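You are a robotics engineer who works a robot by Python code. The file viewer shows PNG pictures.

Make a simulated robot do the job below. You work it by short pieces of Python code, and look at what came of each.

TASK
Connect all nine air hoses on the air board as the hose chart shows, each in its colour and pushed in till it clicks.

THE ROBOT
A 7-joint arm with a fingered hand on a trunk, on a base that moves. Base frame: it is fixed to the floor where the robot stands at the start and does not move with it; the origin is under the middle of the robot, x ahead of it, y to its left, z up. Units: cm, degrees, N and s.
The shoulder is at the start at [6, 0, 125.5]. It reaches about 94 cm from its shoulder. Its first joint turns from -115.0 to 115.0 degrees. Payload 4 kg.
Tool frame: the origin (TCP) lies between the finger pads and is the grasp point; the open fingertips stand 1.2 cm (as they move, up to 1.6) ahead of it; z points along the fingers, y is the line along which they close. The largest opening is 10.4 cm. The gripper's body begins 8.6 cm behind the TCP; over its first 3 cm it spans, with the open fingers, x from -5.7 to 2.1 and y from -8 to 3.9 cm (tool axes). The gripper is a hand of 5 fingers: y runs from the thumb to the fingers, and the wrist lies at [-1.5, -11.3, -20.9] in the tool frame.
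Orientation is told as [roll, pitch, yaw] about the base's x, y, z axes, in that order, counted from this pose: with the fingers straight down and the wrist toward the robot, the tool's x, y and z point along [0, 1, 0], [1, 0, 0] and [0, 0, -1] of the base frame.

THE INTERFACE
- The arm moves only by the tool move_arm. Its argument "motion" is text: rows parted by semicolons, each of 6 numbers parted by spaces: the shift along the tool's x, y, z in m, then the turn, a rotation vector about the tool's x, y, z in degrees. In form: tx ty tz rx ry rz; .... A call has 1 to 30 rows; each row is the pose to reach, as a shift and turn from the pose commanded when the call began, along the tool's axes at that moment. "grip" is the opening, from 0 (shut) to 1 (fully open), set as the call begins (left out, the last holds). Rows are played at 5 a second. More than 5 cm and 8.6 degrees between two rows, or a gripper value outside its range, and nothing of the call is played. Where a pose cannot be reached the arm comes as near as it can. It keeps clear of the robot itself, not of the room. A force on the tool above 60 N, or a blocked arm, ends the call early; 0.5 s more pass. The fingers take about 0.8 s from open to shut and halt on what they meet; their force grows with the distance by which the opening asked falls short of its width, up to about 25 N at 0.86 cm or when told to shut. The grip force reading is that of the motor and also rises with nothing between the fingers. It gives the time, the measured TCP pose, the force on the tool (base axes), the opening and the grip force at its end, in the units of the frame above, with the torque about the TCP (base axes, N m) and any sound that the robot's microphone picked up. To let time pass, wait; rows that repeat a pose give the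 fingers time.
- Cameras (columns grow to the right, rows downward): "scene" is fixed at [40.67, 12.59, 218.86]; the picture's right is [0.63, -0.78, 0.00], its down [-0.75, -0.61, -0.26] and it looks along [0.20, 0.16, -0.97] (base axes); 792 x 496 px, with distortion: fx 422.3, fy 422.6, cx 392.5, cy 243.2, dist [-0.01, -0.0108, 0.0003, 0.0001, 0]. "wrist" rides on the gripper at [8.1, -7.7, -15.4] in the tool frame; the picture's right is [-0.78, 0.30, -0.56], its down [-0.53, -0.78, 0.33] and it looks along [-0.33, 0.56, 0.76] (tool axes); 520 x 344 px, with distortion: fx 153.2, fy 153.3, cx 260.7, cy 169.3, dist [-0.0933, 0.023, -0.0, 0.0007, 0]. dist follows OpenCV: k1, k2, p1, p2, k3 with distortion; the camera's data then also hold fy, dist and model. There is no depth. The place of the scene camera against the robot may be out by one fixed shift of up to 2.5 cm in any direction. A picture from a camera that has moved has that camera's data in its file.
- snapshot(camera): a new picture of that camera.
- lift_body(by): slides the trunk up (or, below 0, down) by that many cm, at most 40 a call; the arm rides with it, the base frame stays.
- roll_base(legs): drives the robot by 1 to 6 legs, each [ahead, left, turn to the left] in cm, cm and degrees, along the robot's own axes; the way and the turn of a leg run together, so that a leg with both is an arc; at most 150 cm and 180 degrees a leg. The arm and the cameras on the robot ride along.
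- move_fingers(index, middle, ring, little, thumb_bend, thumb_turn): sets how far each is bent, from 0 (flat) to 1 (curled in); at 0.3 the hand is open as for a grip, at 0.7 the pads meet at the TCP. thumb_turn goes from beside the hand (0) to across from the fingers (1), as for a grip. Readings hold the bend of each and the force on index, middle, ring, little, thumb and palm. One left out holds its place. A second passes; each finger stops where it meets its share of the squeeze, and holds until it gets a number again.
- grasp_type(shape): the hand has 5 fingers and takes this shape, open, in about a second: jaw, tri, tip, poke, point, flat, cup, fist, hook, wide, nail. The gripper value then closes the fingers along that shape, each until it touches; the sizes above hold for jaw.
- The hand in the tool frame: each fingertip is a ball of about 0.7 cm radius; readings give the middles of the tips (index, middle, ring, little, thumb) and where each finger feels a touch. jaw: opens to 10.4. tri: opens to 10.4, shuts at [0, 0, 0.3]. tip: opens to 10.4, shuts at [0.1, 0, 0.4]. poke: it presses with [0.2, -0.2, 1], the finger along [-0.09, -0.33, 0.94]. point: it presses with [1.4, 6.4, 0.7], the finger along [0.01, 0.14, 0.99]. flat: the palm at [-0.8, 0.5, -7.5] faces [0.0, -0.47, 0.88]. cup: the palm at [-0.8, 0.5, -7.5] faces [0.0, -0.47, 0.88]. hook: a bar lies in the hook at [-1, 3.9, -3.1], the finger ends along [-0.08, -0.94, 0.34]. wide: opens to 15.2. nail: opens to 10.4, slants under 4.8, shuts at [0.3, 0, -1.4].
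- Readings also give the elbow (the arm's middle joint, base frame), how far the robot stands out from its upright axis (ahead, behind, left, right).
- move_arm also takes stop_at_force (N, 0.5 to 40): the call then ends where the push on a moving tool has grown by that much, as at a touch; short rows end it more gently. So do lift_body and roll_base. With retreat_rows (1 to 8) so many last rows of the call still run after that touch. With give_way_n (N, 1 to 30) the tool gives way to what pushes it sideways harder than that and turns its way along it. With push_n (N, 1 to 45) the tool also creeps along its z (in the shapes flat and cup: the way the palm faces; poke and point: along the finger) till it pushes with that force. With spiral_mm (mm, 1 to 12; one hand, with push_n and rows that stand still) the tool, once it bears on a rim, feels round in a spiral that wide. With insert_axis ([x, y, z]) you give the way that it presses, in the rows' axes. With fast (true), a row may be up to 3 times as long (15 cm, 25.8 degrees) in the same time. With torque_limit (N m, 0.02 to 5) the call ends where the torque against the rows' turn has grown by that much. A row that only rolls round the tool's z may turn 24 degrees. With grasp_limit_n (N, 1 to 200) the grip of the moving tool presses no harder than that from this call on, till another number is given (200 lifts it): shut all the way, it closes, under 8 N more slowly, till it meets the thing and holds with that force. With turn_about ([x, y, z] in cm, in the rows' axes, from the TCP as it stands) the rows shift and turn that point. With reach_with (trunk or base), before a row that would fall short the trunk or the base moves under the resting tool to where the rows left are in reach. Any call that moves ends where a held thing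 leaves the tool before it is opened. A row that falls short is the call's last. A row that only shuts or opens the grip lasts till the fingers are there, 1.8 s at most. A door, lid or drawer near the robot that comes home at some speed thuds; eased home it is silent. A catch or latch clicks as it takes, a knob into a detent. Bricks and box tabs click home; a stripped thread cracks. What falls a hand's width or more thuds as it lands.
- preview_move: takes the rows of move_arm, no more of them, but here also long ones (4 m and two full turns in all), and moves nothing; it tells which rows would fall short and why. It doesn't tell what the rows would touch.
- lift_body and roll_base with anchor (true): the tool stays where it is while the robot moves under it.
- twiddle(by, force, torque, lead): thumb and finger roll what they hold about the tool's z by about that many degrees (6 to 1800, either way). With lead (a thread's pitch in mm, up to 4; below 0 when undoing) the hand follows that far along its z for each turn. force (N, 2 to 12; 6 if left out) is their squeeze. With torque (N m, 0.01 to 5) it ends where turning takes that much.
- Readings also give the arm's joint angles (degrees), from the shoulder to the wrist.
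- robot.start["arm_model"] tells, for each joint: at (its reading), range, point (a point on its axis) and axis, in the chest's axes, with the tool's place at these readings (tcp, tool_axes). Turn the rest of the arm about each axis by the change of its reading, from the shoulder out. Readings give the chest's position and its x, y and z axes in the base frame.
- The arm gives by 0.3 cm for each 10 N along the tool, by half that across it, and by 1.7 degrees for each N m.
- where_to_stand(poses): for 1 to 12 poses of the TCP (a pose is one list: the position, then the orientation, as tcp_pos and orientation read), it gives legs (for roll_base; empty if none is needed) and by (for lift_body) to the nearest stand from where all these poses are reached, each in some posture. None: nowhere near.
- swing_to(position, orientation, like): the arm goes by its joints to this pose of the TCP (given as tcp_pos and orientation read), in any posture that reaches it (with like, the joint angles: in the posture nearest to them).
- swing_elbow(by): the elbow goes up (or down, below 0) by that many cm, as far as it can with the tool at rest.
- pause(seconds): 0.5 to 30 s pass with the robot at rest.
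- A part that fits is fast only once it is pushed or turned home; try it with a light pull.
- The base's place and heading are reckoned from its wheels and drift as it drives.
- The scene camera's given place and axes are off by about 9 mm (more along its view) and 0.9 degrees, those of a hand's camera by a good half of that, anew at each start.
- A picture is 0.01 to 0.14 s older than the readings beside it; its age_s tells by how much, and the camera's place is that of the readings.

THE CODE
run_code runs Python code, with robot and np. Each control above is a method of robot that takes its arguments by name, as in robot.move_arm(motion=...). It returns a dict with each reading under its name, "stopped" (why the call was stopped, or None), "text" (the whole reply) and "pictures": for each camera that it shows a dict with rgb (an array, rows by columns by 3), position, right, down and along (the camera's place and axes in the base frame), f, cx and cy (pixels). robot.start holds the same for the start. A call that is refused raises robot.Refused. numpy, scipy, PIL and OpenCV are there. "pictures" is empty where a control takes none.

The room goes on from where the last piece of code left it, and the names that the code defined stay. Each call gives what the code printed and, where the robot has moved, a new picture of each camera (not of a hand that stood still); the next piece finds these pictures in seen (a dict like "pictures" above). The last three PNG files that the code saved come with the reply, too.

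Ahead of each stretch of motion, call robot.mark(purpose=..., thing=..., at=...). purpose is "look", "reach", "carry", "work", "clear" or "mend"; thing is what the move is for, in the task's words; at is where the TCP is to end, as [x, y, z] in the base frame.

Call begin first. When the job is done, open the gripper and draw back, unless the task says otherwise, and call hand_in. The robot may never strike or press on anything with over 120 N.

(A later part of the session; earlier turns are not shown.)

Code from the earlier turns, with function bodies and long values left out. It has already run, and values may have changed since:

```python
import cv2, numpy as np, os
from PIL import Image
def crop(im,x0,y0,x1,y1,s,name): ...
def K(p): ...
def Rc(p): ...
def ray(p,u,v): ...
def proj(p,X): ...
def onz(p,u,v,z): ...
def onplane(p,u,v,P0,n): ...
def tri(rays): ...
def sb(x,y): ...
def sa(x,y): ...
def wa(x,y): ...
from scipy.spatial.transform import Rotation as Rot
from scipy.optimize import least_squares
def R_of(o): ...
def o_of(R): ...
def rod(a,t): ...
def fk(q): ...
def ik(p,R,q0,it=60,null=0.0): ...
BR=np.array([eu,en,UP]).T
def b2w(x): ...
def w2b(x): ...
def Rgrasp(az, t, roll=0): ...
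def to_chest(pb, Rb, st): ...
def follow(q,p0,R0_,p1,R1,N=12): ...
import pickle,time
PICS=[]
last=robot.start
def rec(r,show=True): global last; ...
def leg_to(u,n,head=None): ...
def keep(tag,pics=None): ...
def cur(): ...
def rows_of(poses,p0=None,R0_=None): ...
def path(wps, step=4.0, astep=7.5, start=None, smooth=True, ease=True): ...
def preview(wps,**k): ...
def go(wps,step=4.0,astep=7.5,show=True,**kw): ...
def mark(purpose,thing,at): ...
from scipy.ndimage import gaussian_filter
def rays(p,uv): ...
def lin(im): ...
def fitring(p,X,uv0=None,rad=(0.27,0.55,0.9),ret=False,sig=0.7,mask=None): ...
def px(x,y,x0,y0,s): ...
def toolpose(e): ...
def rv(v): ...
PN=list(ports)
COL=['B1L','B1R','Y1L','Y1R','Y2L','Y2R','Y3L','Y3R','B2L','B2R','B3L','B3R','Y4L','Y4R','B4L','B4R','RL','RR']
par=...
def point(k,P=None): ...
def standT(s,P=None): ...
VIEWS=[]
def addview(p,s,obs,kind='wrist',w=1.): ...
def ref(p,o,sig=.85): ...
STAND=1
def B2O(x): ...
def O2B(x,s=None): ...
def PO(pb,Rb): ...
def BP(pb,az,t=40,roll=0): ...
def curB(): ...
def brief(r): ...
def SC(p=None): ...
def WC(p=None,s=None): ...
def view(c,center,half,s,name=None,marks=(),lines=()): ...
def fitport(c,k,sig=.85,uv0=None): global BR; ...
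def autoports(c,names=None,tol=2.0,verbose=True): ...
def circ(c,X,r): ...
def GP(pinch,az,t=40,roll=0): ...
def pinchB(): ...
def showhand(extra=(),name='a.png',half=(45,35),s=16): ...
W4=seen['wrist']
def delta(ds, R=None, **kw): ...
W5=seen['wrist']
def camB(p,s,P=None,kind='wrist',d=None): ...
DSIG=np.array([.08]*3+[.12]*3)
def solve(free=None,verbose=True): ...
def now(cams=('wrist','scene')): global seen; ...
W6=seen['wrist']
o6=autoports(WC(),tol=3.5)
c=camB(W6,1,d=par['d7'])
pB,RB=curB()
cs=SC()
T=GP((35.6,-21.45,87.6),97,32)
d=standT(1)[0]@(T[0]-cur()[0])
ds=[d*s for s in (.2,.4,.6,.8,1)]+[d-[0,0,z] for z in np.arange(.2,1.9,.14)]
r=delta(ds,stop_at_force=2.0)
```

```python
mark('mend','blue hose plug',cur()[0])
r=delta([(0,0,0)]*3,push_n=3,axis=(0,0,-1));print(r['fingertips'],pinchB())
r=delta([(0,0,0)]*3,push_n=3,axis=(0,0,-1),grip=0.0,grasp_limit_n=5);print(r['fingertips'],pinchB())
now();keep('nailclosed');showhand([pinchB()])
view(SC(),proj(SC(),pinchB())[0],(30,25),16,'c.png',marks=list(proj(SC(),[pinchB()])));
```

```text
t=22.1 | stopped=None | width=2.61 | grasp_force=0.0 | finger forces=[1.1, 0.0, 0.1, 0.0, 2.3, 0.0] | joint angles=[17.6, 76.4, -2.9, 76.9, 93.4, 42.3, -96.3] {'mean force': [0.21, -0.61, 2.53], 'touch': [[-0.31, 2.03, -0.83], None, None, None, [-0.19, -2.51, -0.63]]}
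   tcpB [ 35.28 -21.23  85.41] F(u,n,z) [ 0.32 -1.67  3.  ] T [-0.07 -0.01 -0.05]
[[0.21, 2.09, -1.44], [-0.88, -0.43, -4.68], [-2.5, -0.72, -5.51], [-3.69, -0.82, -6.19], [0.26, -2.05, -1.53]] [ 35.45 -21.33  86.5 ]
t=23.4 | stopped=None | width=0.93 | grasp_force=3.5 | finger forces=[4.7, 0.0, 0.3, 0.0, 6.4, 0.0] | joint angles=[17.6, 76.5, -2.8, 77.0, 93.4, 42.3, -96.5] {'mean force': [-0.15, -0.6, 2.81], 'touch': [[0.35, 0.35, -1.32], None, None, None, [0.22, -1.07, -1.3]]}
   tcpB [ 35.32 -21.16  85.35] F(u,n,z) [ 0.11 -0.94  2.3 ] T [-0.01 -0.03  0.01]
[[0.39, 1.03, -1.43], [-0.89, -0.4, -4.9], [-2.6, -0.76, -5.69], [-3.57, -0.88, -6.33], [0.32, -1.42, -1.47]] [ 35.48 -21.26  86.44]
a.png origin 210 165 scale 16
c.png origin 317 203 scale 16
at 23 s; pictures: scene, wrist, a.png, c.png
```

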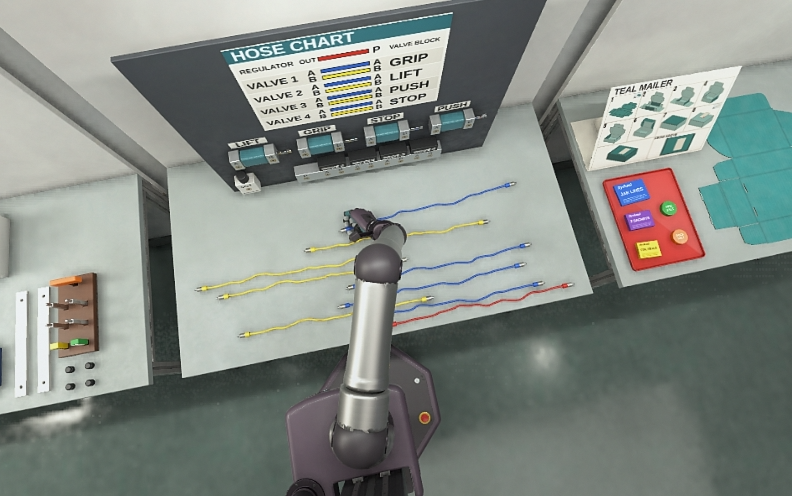

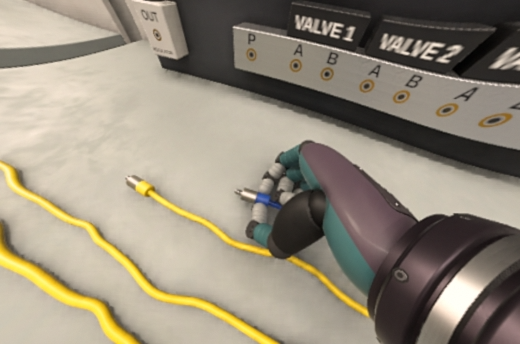

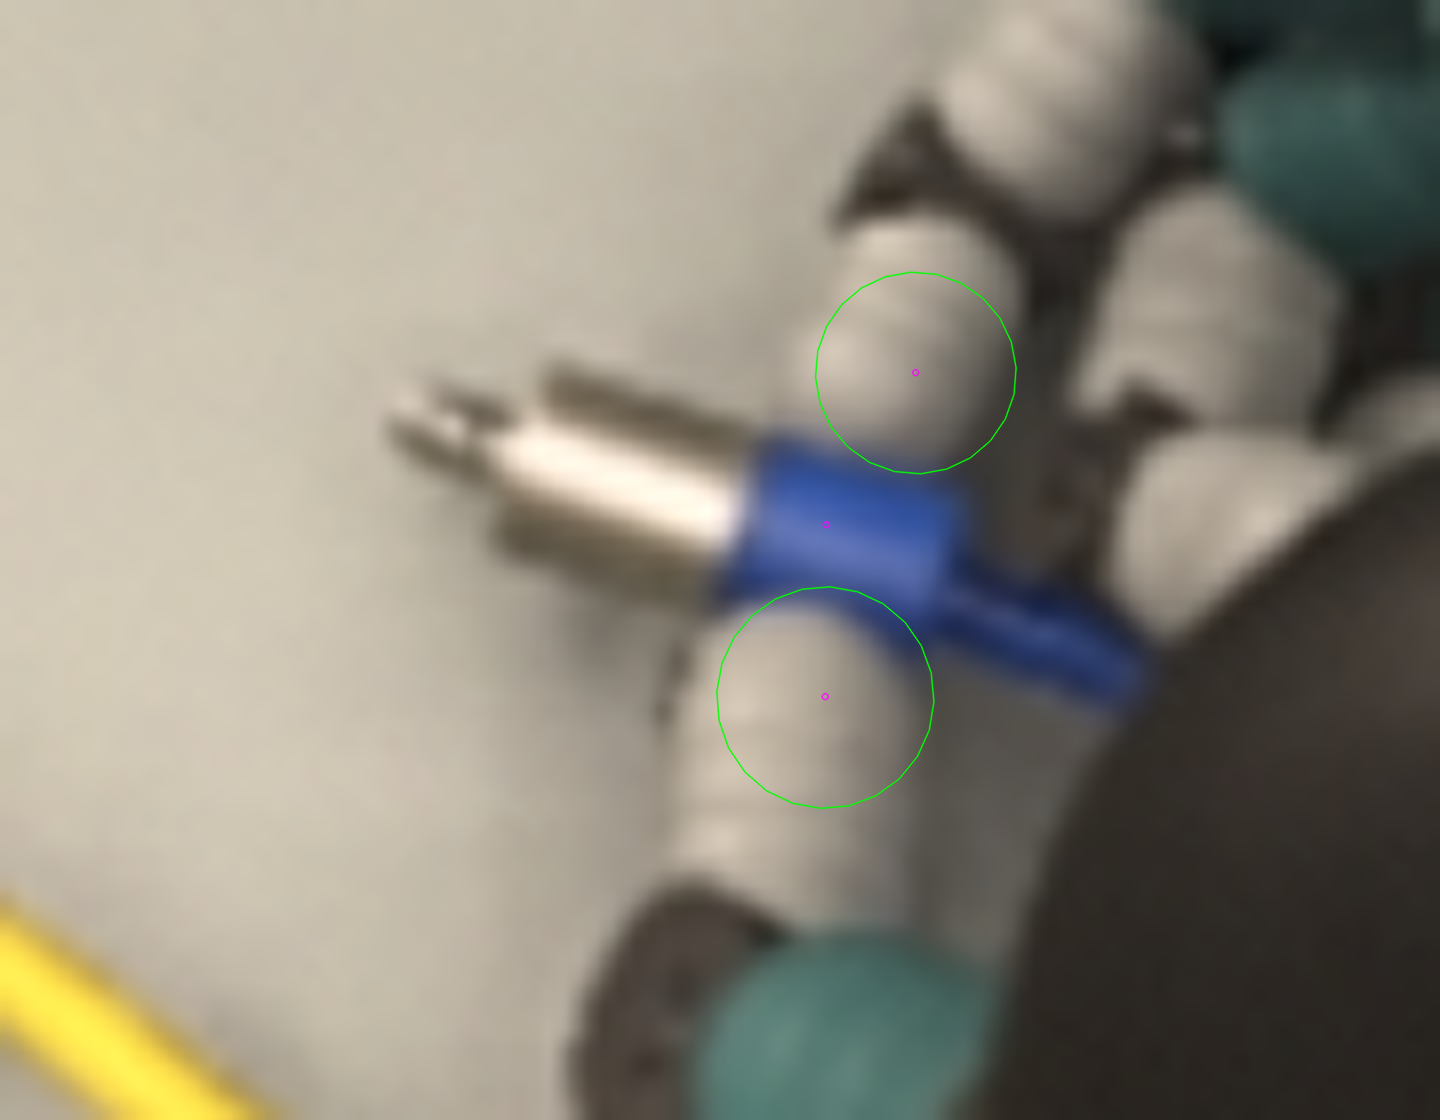

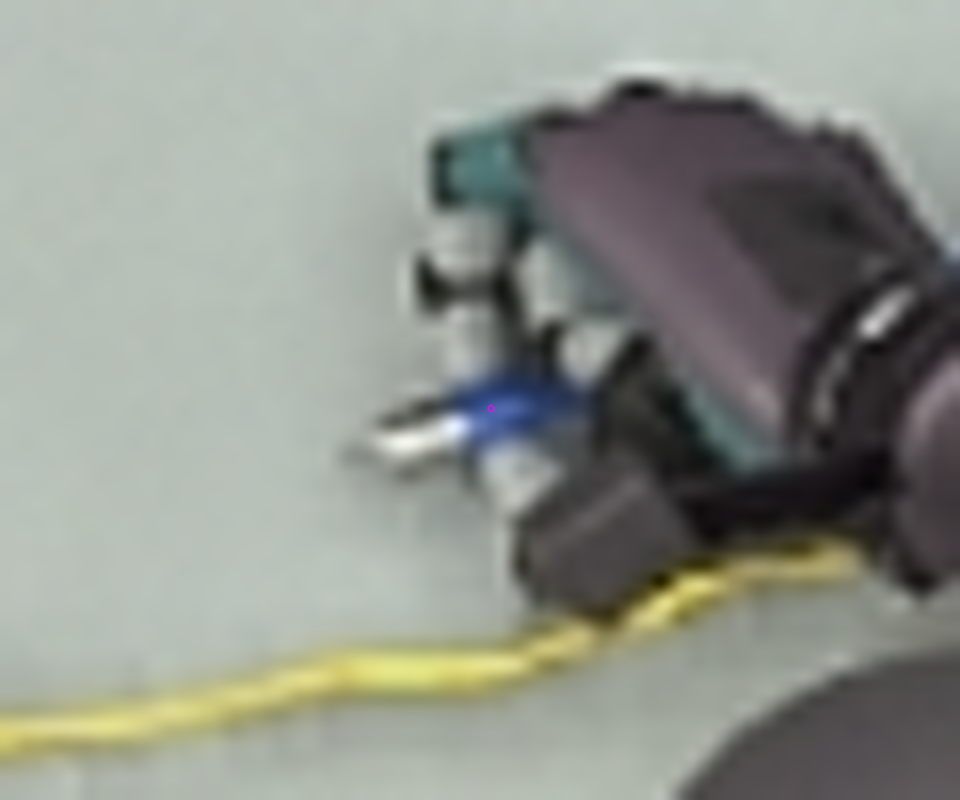

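```python
mark('carry','blue hose plug',cur()[0]+[0,0,5])
r=delta([(0,0,z) for z in (.5,1.3,2.1,2.9)]);print(r['fingertips'])
if not r['stopped']:
    r=delta([(0,0,z) for z in (.8,1.6,2.2,2.4)],grasp_limit_n=10);print(r['fingertips'])
now();keep('naillift');showhand([pinchB()])
view(SC(),proj(SC(),pinchB())[0],(30,25),16,'c.png',marks=list(proj(SC(),[pinchB()])));
```

```text
t=24.7 | stopped=None | width=0.82 | grasp_force=3.1 | finger forces=[3.7, 0.0, 0.1, 0.1, 3.8, 0.1] | joint angles=[17.4, 72.1, -3.0, 80.2, 92.1, 42.4, -94.7] {'touch': [[0.31, 0.47, -1.26], None, None, None, [0.21, -0.8, -1.35]]}
   tcpB [ 35.24 -21.31  88.25] F(u,n,z) [ 0.71  0.71 -0.2 ] T [ 0.02 -0.01 -0.01]
[[0.28, 0.98, -1.38], [-0.77, -0.38, -5.36], [-2.5, -0.61, -6.1], [-3.65, -0.73, -6.73], [0.32, -1.42, -1.47]]
t=25.9 | stopped=None | width=0.82 | grasp_force=4.0 | finger forces=[4.8, 0.0, 0.0, 0.0, 4.7, 0.0] | joint angles=[17.3, 68.7, -3.3, 82.2, 90.7, 42.6, -92.7] {'touch': [[0.35, 0.57, -1.28], None, None, None, [0.25, -0.79, -1.5]]}
   tcpB [ 35.24 -21.24  90.72] F(u,n,z) [ 0.33  0.39 -0.5 ] T [-0.01  0.    0.  ]
[[0.35, 1.02, -1.34], [-0.85, -0.3, -5.59], [-2.49, -0.52, -6.3], [-3.73, -0.6, -6.8], [0.29, -1.28, -1.46]]
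a.png origin 210 165 scale 16
c.png origin 315 198 scale 16
at 26 s; pictures: scene, wrist, a.png, c.png
```

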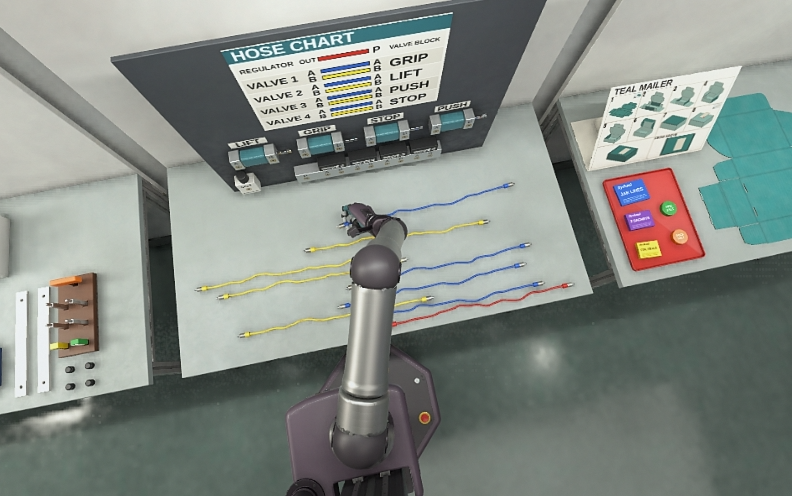

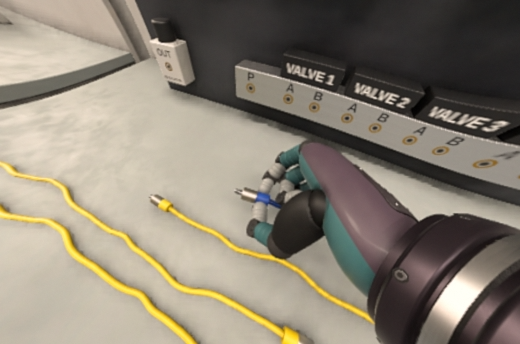

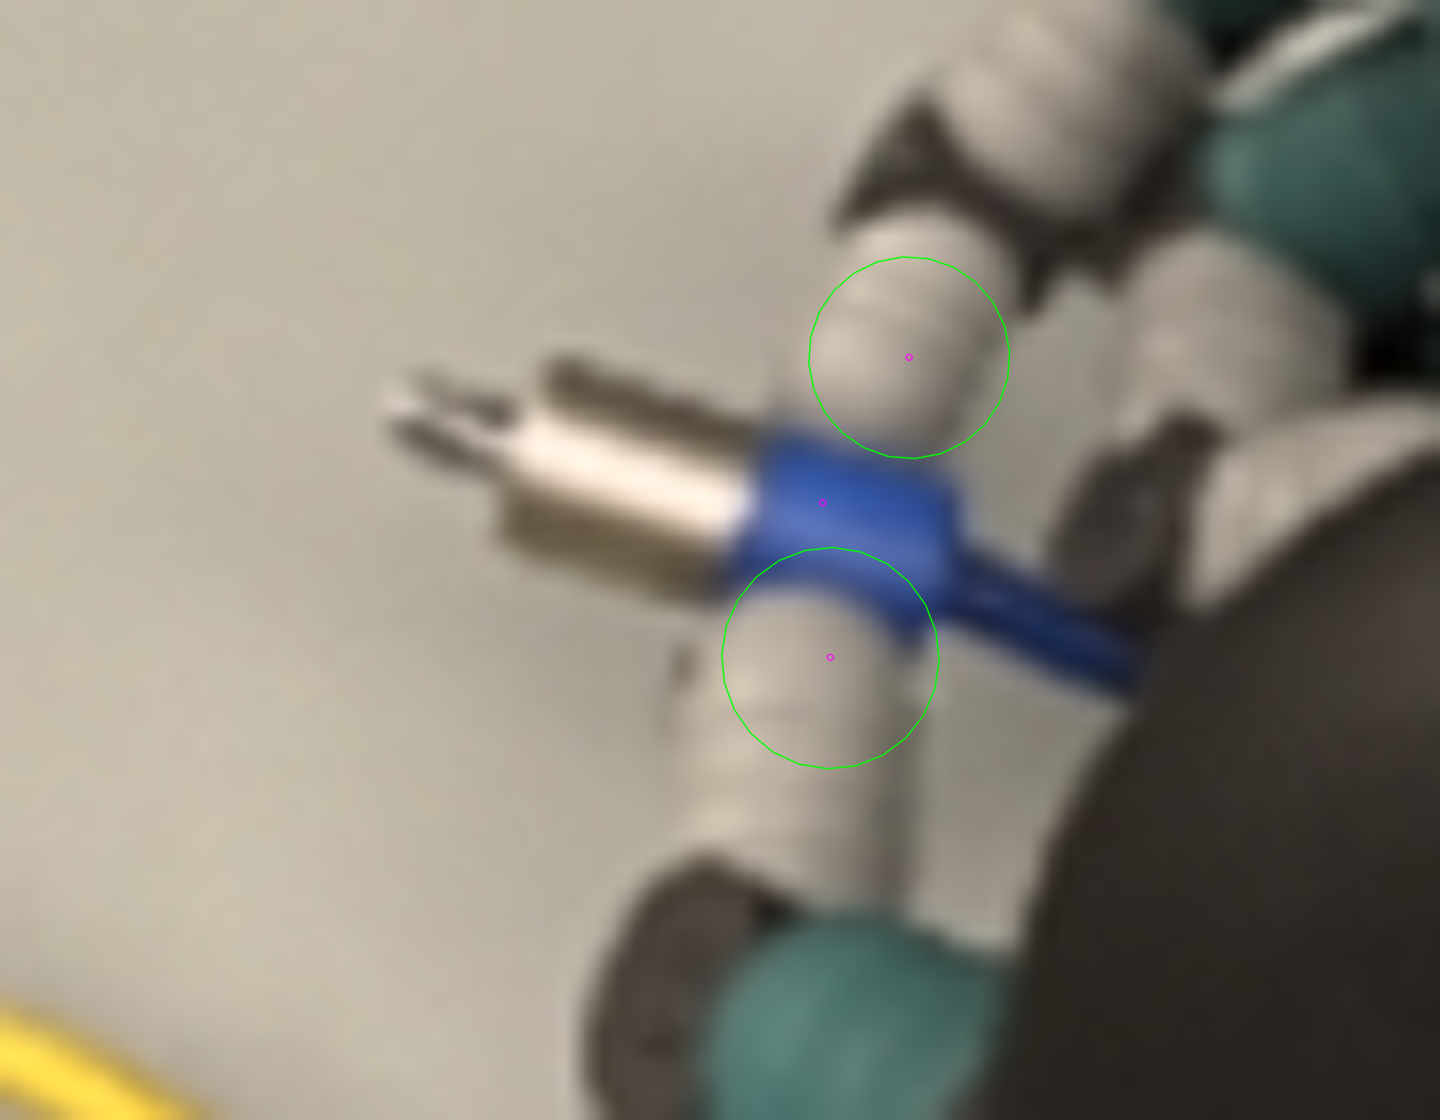

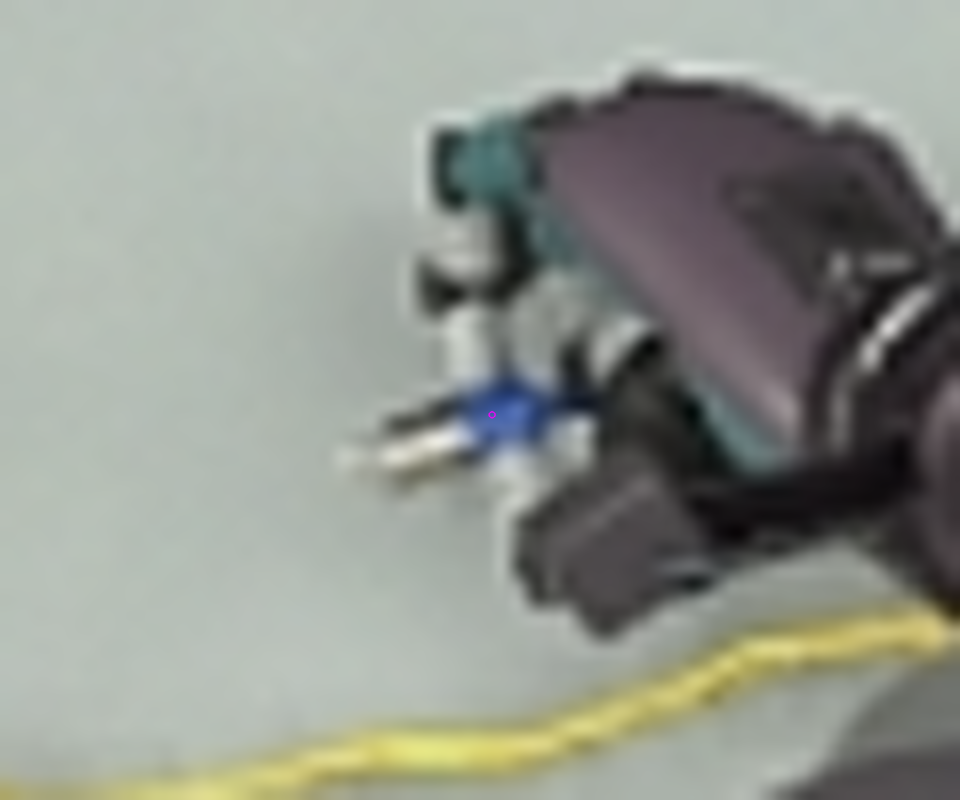

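```python
DIM=dict(lc=1.5,rc=.7,lb=1.55,rb=.66,ln=.85,rn=.25)
def castcyl(o,D,C,a,s0,s1,r):
    oc=o-C; oa=oc@a; Da=D@a; op=oc-oa*a; Dp=D-Da[:,None]*a
    A=(Dp*Dp).sum(1);B=Dp@op;Cc=op@op-r*r; disc=B*B-A*Cc; ok=disc>0; sq=np.sqrt(np.where(ok,disc,0))
    t1=(-B-sq)/A;t2=(-B+sq)/A; Da=np.where(np.abs(Da)<1e-9,1e-9,Da)
    ta=(s0-oa)/Da;tb=(s1-oa)/Da; tl=np.minimum(ta,tb);th=np.maximum(ta,tb)
    te=np.maximum(t1,tl); hit=ok&(te<np.minimum(t2,th))
    return np.where(hit,te,1e9),hit&(tl>t1)
class PlugFit:
    def __init__(s,c,C,a,sig=.85,smin=0.1,pad=.45,ss=5,knots=(4,8,4)):
        s.c=c;s.sig=sig;s.ss=ss;s.o=np.array(c['position'],float);s.knots=knots
        e=np.cross(a,C-s.o);e/=np.linalg.norm(e);L=DIM['lc']/2+DIM['lb']+DIM['ln']
        poly=proj(c,[C+smin*a+.35*e,C+.7*a+.35*e,C+.85*a+(.66+pad)*e,C+(2.3+pad)*a+(.66+pad)*e,C+(L+pad)*a+(.25+pad)*e,C+(L+pad)*a-(.25+pad)*e,C+(2.3+pad)*a-(.66+pad)*e,C+.85*a-(.66+pad)*e,C+.7*a-.35*e,C+smin*a-.35*e]) if smin>-.5 else proj(c,[C+smin*a+(.7+pad)*e,C+(2.3+pad)*a+(.66+pad)*e,C+(L+pad)*a+(.25+pad)*e,C+(L+pad)*a-(.25+pad)*e,C+(2.3+pad)*a-(.66+pad)*e,C+smin*a-(.7+pad)*e])
        s.x0,s.y0=(np.floor(poly.min(0))-3).astype(int);x1,y1=(np.ceil(poly.max(0))+4).astype(int);s.w,s.h=x1-s.x0,y1-s.y0
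        M=np.zeros((s.h,s.w),np.uint8);cv2.fillPoly(M,[np.round((poly-[s.x0,s.y0])*16).astype(np.int32)],1,shift=4);s.M=M>0
        s.patch=c['rgb'][s.y0:y1,s.x0:x1].astype(float)
        gx=(np.arange(s.w*ss)+.5)/ss-.5+s.x0;gy=(np.arange(s.h*ss)+.5)/ss-.5+s.y0;GX,GY=np.meshgrid(gx,gy)
        rng=np.random.default_rng(0);GX=GX+rng.uniform(-.5,.5,GX.shape)/ss;GY=GY+rng.uniform(-.5,.5,GX.shape)/ss
        s.D=rays(c,np.c_[GX.ravel(),GY.ravel()])
        X,Y=np.meshgrid(np.linspace(-1,1,s.w),np.linspace(-1,1,s.h));s.X,s.Y=X,Y
    def down(s,l): return gaussian_filter(l.reshape(s.h,s.ss,s.w,s.ss).mean((1,3)),np.sqrt(max(s.sig**2,0.01)))
    def res(s,C,a,dim=None,img=False):
        d=dim or DIM;h=d['lc']/2
        parts=[(-h,h,d['rc']),(h,h+d['lb'],d['rb']),(h+d['lb'],h+d['lb']+d['ln'],d['rn']),(-h-3,-h,.28)]
        TC=[castcyl(s.o,s.D,C,a,*p) for p in parts];T=np.array([t[0] for t in TC]);idx=T.argmin(0);hit=T.min(0)<1e8
        e=np.cross(a,C-s.o);e/=np.linalg.norm(e);lat=(s.o+s.D*np.where(hit,T.min(0),0)[:,None]-C)@e
        B=[];bg=s.down(1.-hit)
        for f in (1,s.X,s.Y,s.X*s.X,s.X*s.Y,s.Y*s.Y): B.append(bg*f)
        for k,n in enumerate(s.knots+(2,)):
            m=hit&(idx==k);w=lat/parts[k][2]
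            if k<2 and (m&TC[k][1]).sum()>15: B.append(s.down(1.*(m&TC[k][1])));m=m&~TC[k][1]
            for kn in np.linspace(-1,1,n): B.append(s.down(m*np.clip(1-np.abs(w-kn)*(n-1)/2,0,1)))
        A=np.array([b[s.M] for b in B]).T;y=s.patch[s.M]
        mu=np.full((A.shape[1],3),100.);mu[1:6]=0
        co=np.linalg.solve(A.T@A+.01*np.eye(A.shape[1]),A.T@y+.01*mu)
        if img: return np.clip(np.tensordot(np.array(B),co,(0,0)),0,255)
        return (A@co-y).ravel()
    def show(s,C,a,sc=14):
        m=s.res(C,a,img=True);m[~s.M]=s.patch[~s.M]*.6
        return cv2.resize(np.hstack([s.patch,m]).astype(np.uint8),None,fx=sc,fy=sc,interpolation=cv2.INTER_CUBIC)
def gn(f,x0,steps,it=8):
    x=np.array(x0,float);r=f(x);steps=np.array(steps,float)
    for k in range(it):
        J=np.array([(f(x+d)-f(x-d))/2 for d in np.diag(steps)]).T
        dx=-np.linalg.solve(J.T@J+1e-6*np.eye(len(x)),J.T@r)*steps;best=None
        for al in (1.6,1,.5,.2):
            r2=f(x+al*dx)
            if r2@r2<r@r and (best is None or r2@r2<best[1]@best[1]): best=(x+al*dx,r2)
        if best is None: break
        x,r=best
    return x,r,np.sqrt(np.diag(np.linalg.pinv(J.T@J))*(r@r)/len(r))*steps
def adir(az,el=0):
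    az,el=np.radians([az,el]);return np.array([-np.sin(az)*np.cos(el),np.cos(az)*np.cos(el),np.sin(el)])
def regcam(p,s=None,names=None,tol=3.5,add=False,verbose=True):
    s=STAND if s is None else s
    o=autoports(camB(p,s),names,tol,verbose);ks=list(o);d=np.zeros(6)
    if ks:
        P=np.array([point(k) for k in ks]);U=np.array([o[k] for k in ks])
        sol=least_squares(lambda d:np.r_[((proj(camB(p,s,d=d),P)-U)/.1).ravel(),d/DSIG],d,loss='soft_l1',f_scale=2);d=sol.x
        if verbose: print('   reg d',d,'rms',np.sqrt(((proj(camB(p,s,d=d),P)-U)**2).mean()).round(2),len(ks))
    if add: addview(p,s,o);par['d%d'%(len(VIEWS)-1)]=d
    return camB(p,s,d=d)
E={e['tag']:e for e in PICS}
cs_=[(regcam(E['nailtouch']['pics']['wrist'],add=True),(35.6,-21.45,97)),(camB(W5,1,d=par['d6']),(35.62,-21.25,94)),(camB(W4,1,d=par['d5']),(35.62,-21.25,94))]
ims=[];t0=time.time()
for c,(u,n,az) in cs_:
    F=PlugFit(c,np.array([u,n,86.62]),adir(az),smin=-1.2,pad=.35)
    ks=list(DIM)
    f=lambda x:F.res(np.array([x[0],x[1],86.62]),adir(x[2]),dict(zip(ks,x[3:])))
    x,r,sd=gn(f,[u,n,az]+[DIM[k] for k in ks],[.03,.03,1]+[.03]*6)
    print(x,np.sqrt((r**2).mean()),time.time()-t0)
    sv=dict(DIM);DIM.update(zip(ks,x[3:]));ims.append(F.show(np.array([x[0],x[1],86.62]),adir(x[2])));DIM.update(sv)
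def stack(ims,name):
    W=max(i.shape[1] for i in ims);Image.fromarray(np.vstack([np.pad(i,((0,4),(0,W-i.shape[1]),(0,0))) for i in ims])).save(name)
stack(ims,'a.png')
```

```text
OUT [0.14 1.2 ] 7.1 REJ; P [-0.33  1.22] 4.3 ok; 1A [-0.44  1.27] 4.7 ok; 1B [-0.57  1.25] 5.0 ok; 2A [-0.8   1.22] 5.2 ok; 2B [-0.97  1.2 ] 6.1 ok; 3A [-1.27  1.23] 7.0 REJ; 
   reg d [ 0.    0.04  0.11  0.1   0.01 -0.04] rms 0.02 5
[ 35.61 -21.7   94.29   1.29   0.75   1.54   0.88   0.83   0.3 ] 7.572865638051066 6.138700485229492
[ 35.62 -21.3   93.9    1.36   0.65   1.55   0.68   0.81   0.19] 6.159455217327859 8.818118333816528
[ 35.61 -21.35  93.47   1.36   0.66   1.62   0.63   0.7    0.2 ] 7.612398631686525 13.425201416015625
at 26 s; pictures: a.png
```

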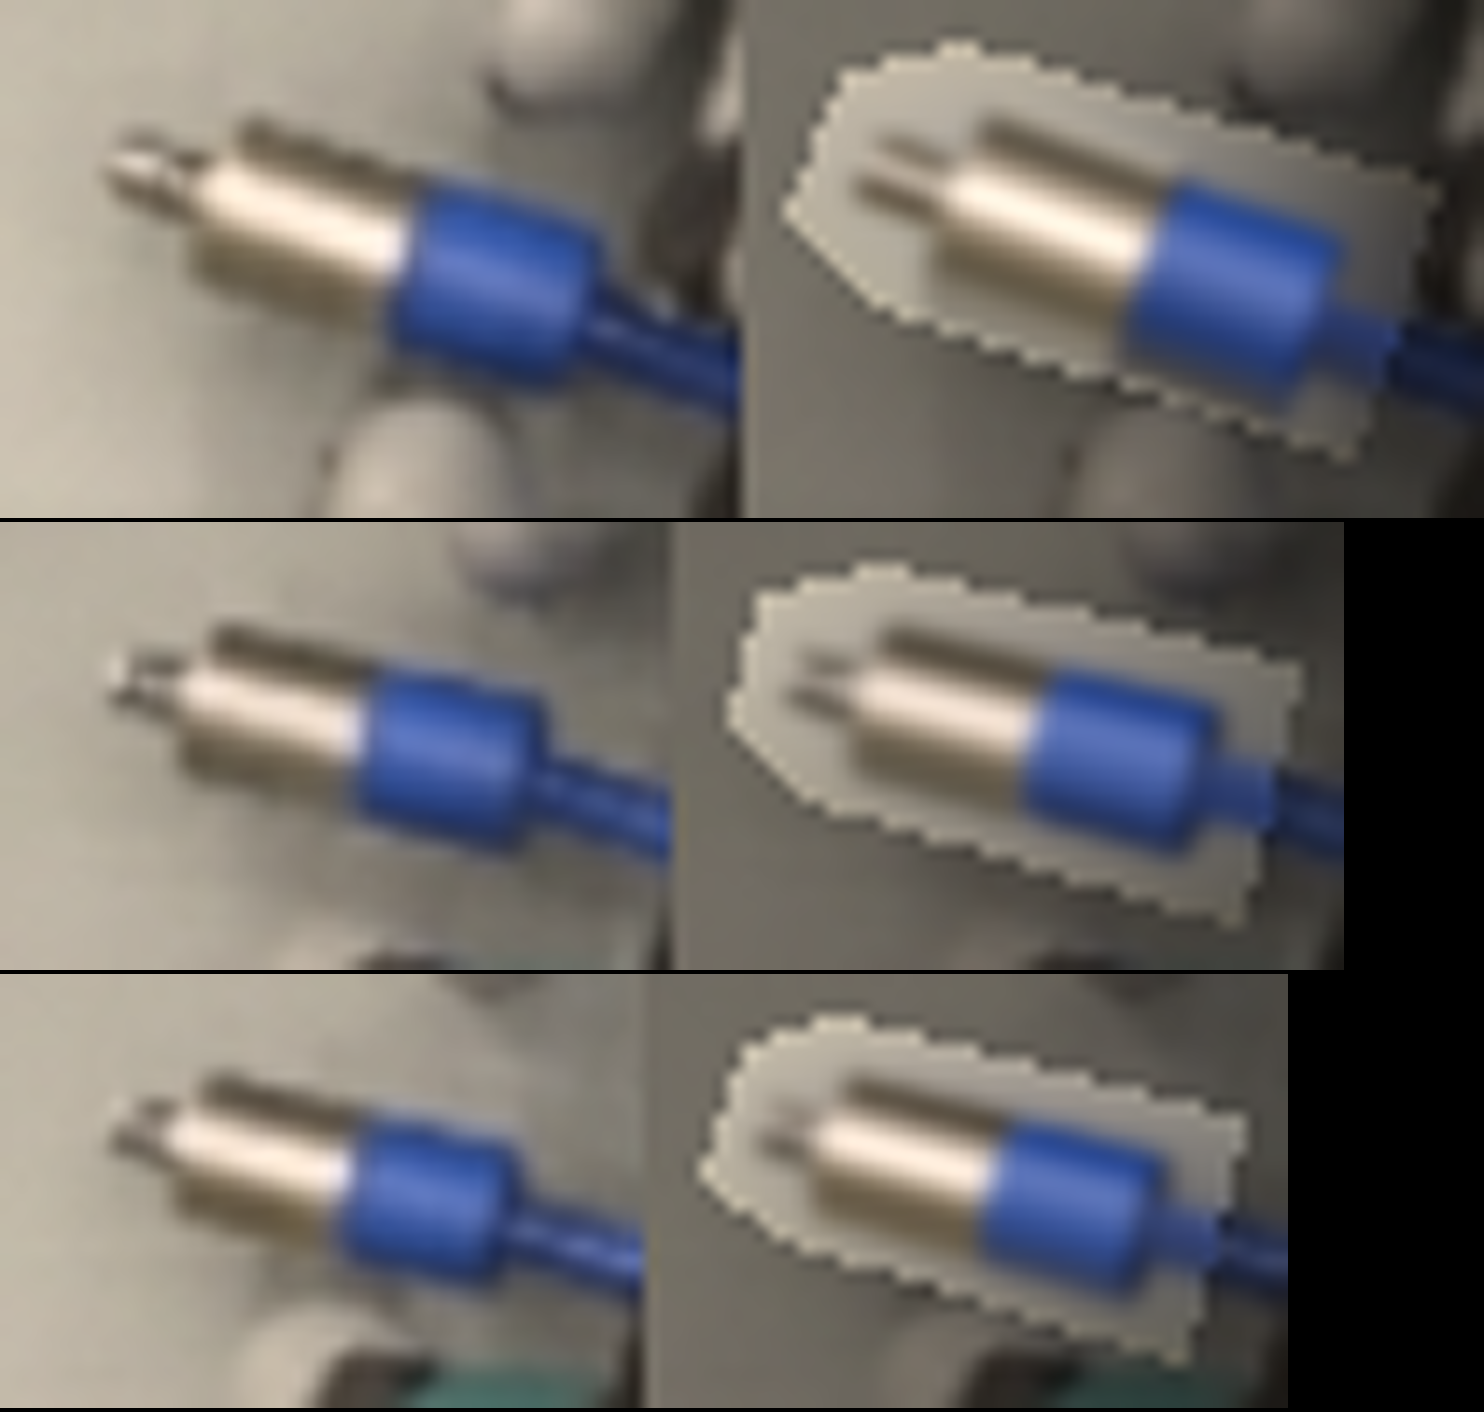

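```python
DIM.update(lc=1.36,rc=.66,lb=1.58,rb=.63,ln=.85,rn=.22)
ZC=86.54
def solve(free=None,verbose=True,nfev=40):
    keys=free or list(par); sizes=[len(par[k]) for k in keys]; x0=np.concatenate([par[k] for k in keys])
    def unp(x):
        P=dict(par);i=0
        for k,n in zip(keys,sizes): P[k]=x[i:i+n];i+=n
        return P
    act=[i for i,V in enumerate(VIEWS) if free is None or 'd%d'%i in keys]
    def res(x,det=False):
        P=unp(x);r=[];D=[]
        for i in act:
            V=VIEWS[i]; c=camB(V['p'],V['s'],P,V['kind'],P.get('d%d'%i)); ks=list(V['obs'])
            if ks:
                e=proj(c,np.array([point(k,P) for k in ks]))-np.array([V['obs'][k] for k in ks]); D.append((i,ks,e))
                sg=np.array([.1 if k in PN else .4 for k in ks])/V['w']
                r.append((e/sg[:,None]).ravel())
            if V['kind']=='wrist': r.append(P['d%d'%i]/DSIG)
        r+= [P['wp']/np.array([.35,.35,.7]),P['wr']/.4,P['sp']/1.5,P['sr']/.7,P['fs']/.3]
        r+= [P[k]/np.array([3,3,3]) for k in P if k.startswith('st')]
        r.append(np.array([P['low'][0]+4.6,P['uP'][0]-25.87])/.02)
        r.append(np.array([P['zc'][0]-ZC])/.06)
        if 'extra' in globals(): r.append(extra(P))
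        return D if det else np.concatenate(r)
    s=least_squares(res,x0,loss='soft_l1',f_scale=2.,x_scale='jac',max_nfev=nfev); par.update(unp(s.x))
    if verbose:
        C=np.linalg.pinv(s.jac.T@s.jac);sd=np.sqrt(np.diag(C));i=0
        for k,n in zip(keys,sizes):
            if k not in COL and not k.startswith('d'): print(k,par[k],'+-',sd[i:i+n])
            i+=n
        for i,ks,e in res(s.x,True): print(i,'rms',np.sqrt((e**2).mean()).round(2),'worst',ks[np.abs(e).max(1).argmax()],np.abs(e).max().round(2),par.get('d%d'%i))
regcam(E['naillift']['pics']['wrist'],add=True,verbose=False)
solve()
def camG(p,r,t):
    # wrist camera in the grip frame (origin TCP; x right, y along the plug, z up)
    c=camB(p,1);A,b=standT(1);pB=A@np.array(r['tcp_pos'])+b
    Rn=np.array([[-0.78,0.30,-0.56],[-0.53,-0.78,0.33],[-0.33,0.56,0.76]]).T
    RT=R_of(r['orientation']);RcT=CAMR
    G=Rgrasp(0,t);q=dict(c);q['position']=G@(CAMT+RcT@par['wp']);q['right'],q['down'],q['along']=(G@RcT@rv(par['wr'])).T
    return q
Ms=[R_of(e['r']['orientation']).T@Rc(e['pics']['wrist']) for e in PICS];CAMR=Rot.from_matrix(np.array(Ms)).mean().as_matrix()
Ts=np.array([R_of(e['r']['orientation']).T@(e['pics']['wrist']['position']-np.array(e['r']['tcp_pos'])) for e in PICS]);CAMT=Ts.mean(0);print(CAMT,Ts.std(0),CAMR.T)
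def fitG(e,t,h,x0=(-.1,-.45,0),el=0,sig=.85):
    c=camG(e['pics']['wrist'],e['r'],t);x=np.array(x0,float)
    for it in range(2):
        F=PlugFit(c,np.array([x[0],x[1],h]),adir(x[2],el),sig=sig,pad=.3)
        x,r,sd=gn(lambda x:F.res(np.array([x[0],x[1],h]),adir(x[2],el)),x,[.03,.03,1],it=5)
    C=np.array([x[0],x[1],h]);a=adir(x[2],el)
    print('C',C,'yaw',x[2].round(1),'nose',C+a*3.11,'rms',np.sqrt((r**2).mean()).round(1));return C,a,F.show(C,a)
ims=[fitG(E[k],32,1.17)[2] for k in('nailclosed','naillift')];stack(ims,'a.png')
print(Rgrasp(0,32)@np.array([.3,-.11,-1.35]))
```

```text
wp [0.09 0.03 1.23] +- [0.22 0.28 0.22]
wr [-0.22  0.71 -0.1 ] +- [0.15 0.1  0.17]
sp [ 0.03  0.99 -0.1 ] +- [0.19 0.37 0.43]
sr [-0.65  0.18  0.06] +- [0.16 0.08 0.03]
st0 [ 0.06  0.94 -0.26] +- [0.38 0.37 0.29]
st1 [ 0.25  0.79 -0.84] +- [0.18 0.37 0.19]
uP [25.87] +- [0.02]
v [32.69  4.4   9.71] +- [0.03 0.02 0.03]
c [ 9.59  9.78 18.98] +- [0.06 0.03 0.06]
low [-4.6  93.64] +- [0.02 0.11]
high [ -4.63 109.16] +- [0.06 0.1 ]
out [ 7.43 -4.69 93.69] +- [0.07 0.04 0.11]
zc [86.53] +- [0.06]
fs [0.01] +- [0.13]
0 rms 0.2 worst B2L 0.96 None
1 rms 0.19 worst RR 0.38 [ 0.    0.   -0.01  0.03  0.01 -0.  ]
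2 rms 0.2 worst Y2R 0.71 [ 0.04 -0.08  0.   -0.02  0.02  0.05]
3 rms 0.14 worst Y2R 0.61 [ 0.   -0.01 -0.08 -0.09 -0.01 -0.08]
4 rms 0.19 worst B1L 0.64 [-0.11  0.08 -0.06 -0.   -0.06  0.01]
5 rms 0.14 worst Y1L 0.38 [ 0.08 -0.01 -0.02 -0.09 -0.02  0.01]
6 rms 0.03 worst P 0.05 [ 0.   -0.07  0.06  0.03 -0.03  0.04]
7 rms 0.03 worst 1A 0.06 [ 0.03  0.03  0.09  0.1  -0.01  0.03]
8 rms 0.02 worst 2A 0.03 [-0.    0.    0.05  0.05  0.01 -0.02]
9 rms 0.04 worst 3B 0.08 [-0.07  0.06 -0.02  0.01  0.05 -0.06]
[  8.25  -7.75 -15.46] [0.07 0.07 0.1 ] [[-0.78  0.3  -0.56]
 [-0.54 -0.78  0.33]
 [-0.33  0.56  0.76]]
C [-0.15 -0.43  1.17] yaw -1.4 nose [-0.07  2.68  1.17] rms 11.1
C [-0.37 -0.44  1.17] yaw -0.5 nose [-0.34  2.67  1.17] rms 7.3
[-0.11 -0.46  1.3 ]
at 26 s; pictures: a.png
```

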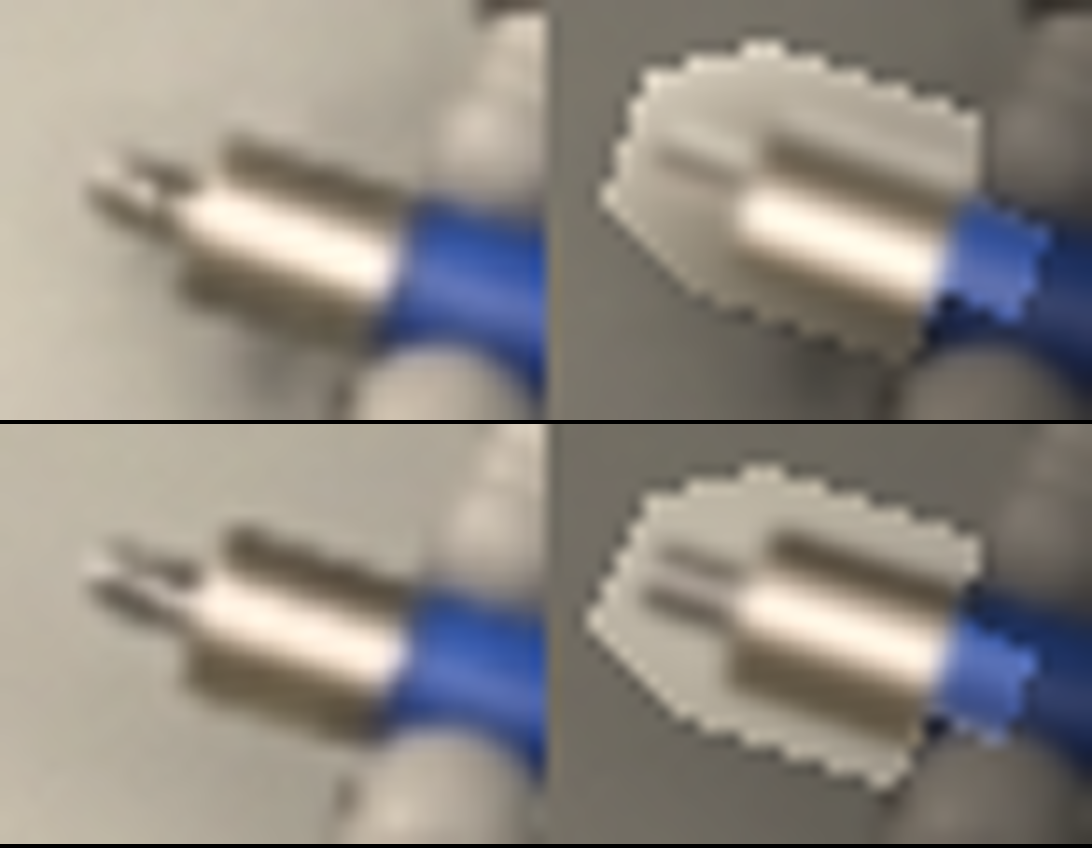

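```python
for e,tt in zip(PICS,Ts): print(e['tag'],tt)
TILT=32
NOSE=np.array([-.3,2.67,1.2])
def IP(port,gap,nose=None,yaw=0,t=None):
    nose=NOSE if nose is None else nose
    Rz=rv([0,0,yaw]);return PO(point(port)+[0,-gap,0]-Rz@nose,Rgrasp(yaw,TILT if t is None else t))
T=IP('4A',2.5)
wps=[BP((44,-21,95),65,32),BP((58,-15,94.5),15,32),T]
preview(wps,step=3.5,astep=7)
mark('carry','blue hose plug to valve 4 port A',T[0])
r=go(wps,step=3.5,astep=7,grasp_limit_n=15);print(r['fingertips'])
```

```text
stand [  8.27  -7.71 -15.56]
tip [  8.27  -7.71 -15.55]
app1 [  8.28  -7.73 -15.55]
app2 [  8.13  -7.81 -15.57]
app3 [  8.37  -7.73 -15.57]
touch [  8.23  -7.87 -15.39]
closed [  8.23  -7.88 -15.38]
lift [  8.27  -7.67 -15.44]
nail [  8.33  -7.66 -15.22]
nailtouch [  8.27  -7.71 -15.42]
nailclosed [  8.28  -7.75 -15.49]
naillift [  8.11  -7.79 -15.4 ]
15 every row is in reach
fingertips at the last pose, as now bent (base frame): [[90.7, 40.1, 93.7], [87.6, 38.4, 96.7], [86.4, 37.1, 96.4], [85.4, 36.2, 96.2], [88.8, 41.4, 93.8]]
t=29.4 | stopped=None | width=0.63 | grasp_force=6.9 | finger forces=[7.2, 0.0, 0.1, 0.1, 7.2, 0.0] | joint angles=[2.2, 80.4, -33.2, 59.1, 157.3, -12.7, -57.3] {'touch': [[0.36, 0.44, -1.34], None, None, None, [0.31, -0.78, -1.47]]}
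   tcpB [62.25 -9.77 92.38] F(u,n,z) [ 0.71 -0.72  0.7 ] T [0.01 0.02 0.04]
   miss [ 0.14 -0.   -0.06] 0.14
[[0.35, 1.02, -1.34], [-0.75, -0.21, -5.87], [-2.51, -0.54, -6.63], [-3.74, -0.63, -7.0], [0.29, -1.28, -1.46]]
at 29 s; pictures: scene, wrist
```

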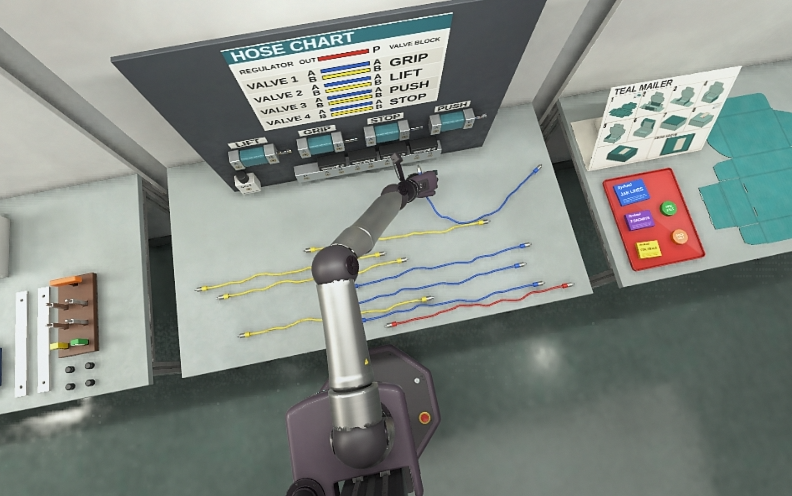

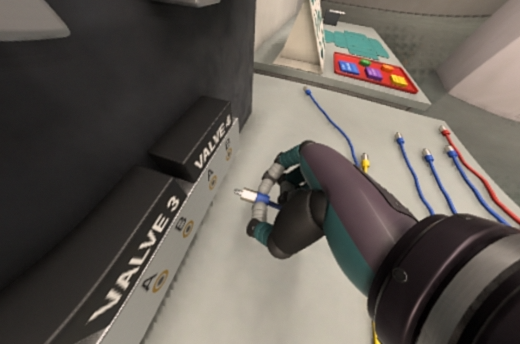

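```python
e=keep('pre4A');print(R_of(last['orientation']).T@(seen['wrist']['position']-np.array(last['tcp_pos'])))
c=regcam(seen['wrist'],tol=5)
view(c,(215,210),(90,90),8,'a.png',marks=list(proj(c,[point(k) for k in ('3A','3B','4A','4B')])))
C,a,im=fitG(e,32,1.17,(-.37,-.44,0));stack([im],'b.png')
cs=SC();view(cs,proj(cs,point('4A'))[0]+[0,8],(35,25),18,'c.png',marks=list(proj(cs,[point(k) for k in ('3A','3B','4A','4B')]+[curB()[0]+NOSE])));
```

```text
[  8.26  -7.9  -15.41]
3A [-2.46 -1.28] 6.0 ok; 3B [-2.13 -1.27] 5.8 ok; 4A [-2.01 -1.24] 5.1 ok; 4B [-1.7 -1.2] 7.1 REJ; 
   reg d [-0.02 -0.19 -0.07 -0.1   0.07 -0.14] rms 0.05 3
a.png origin 125 120 scale 8
C [-0.36 -0.42  1.17] yaw 0.8 nose [-0.4   2.69  1.17] rms 9.0
c.png origin 381 140 scale 18
at 29 s; pictures: a.png, b.png, c.png
```

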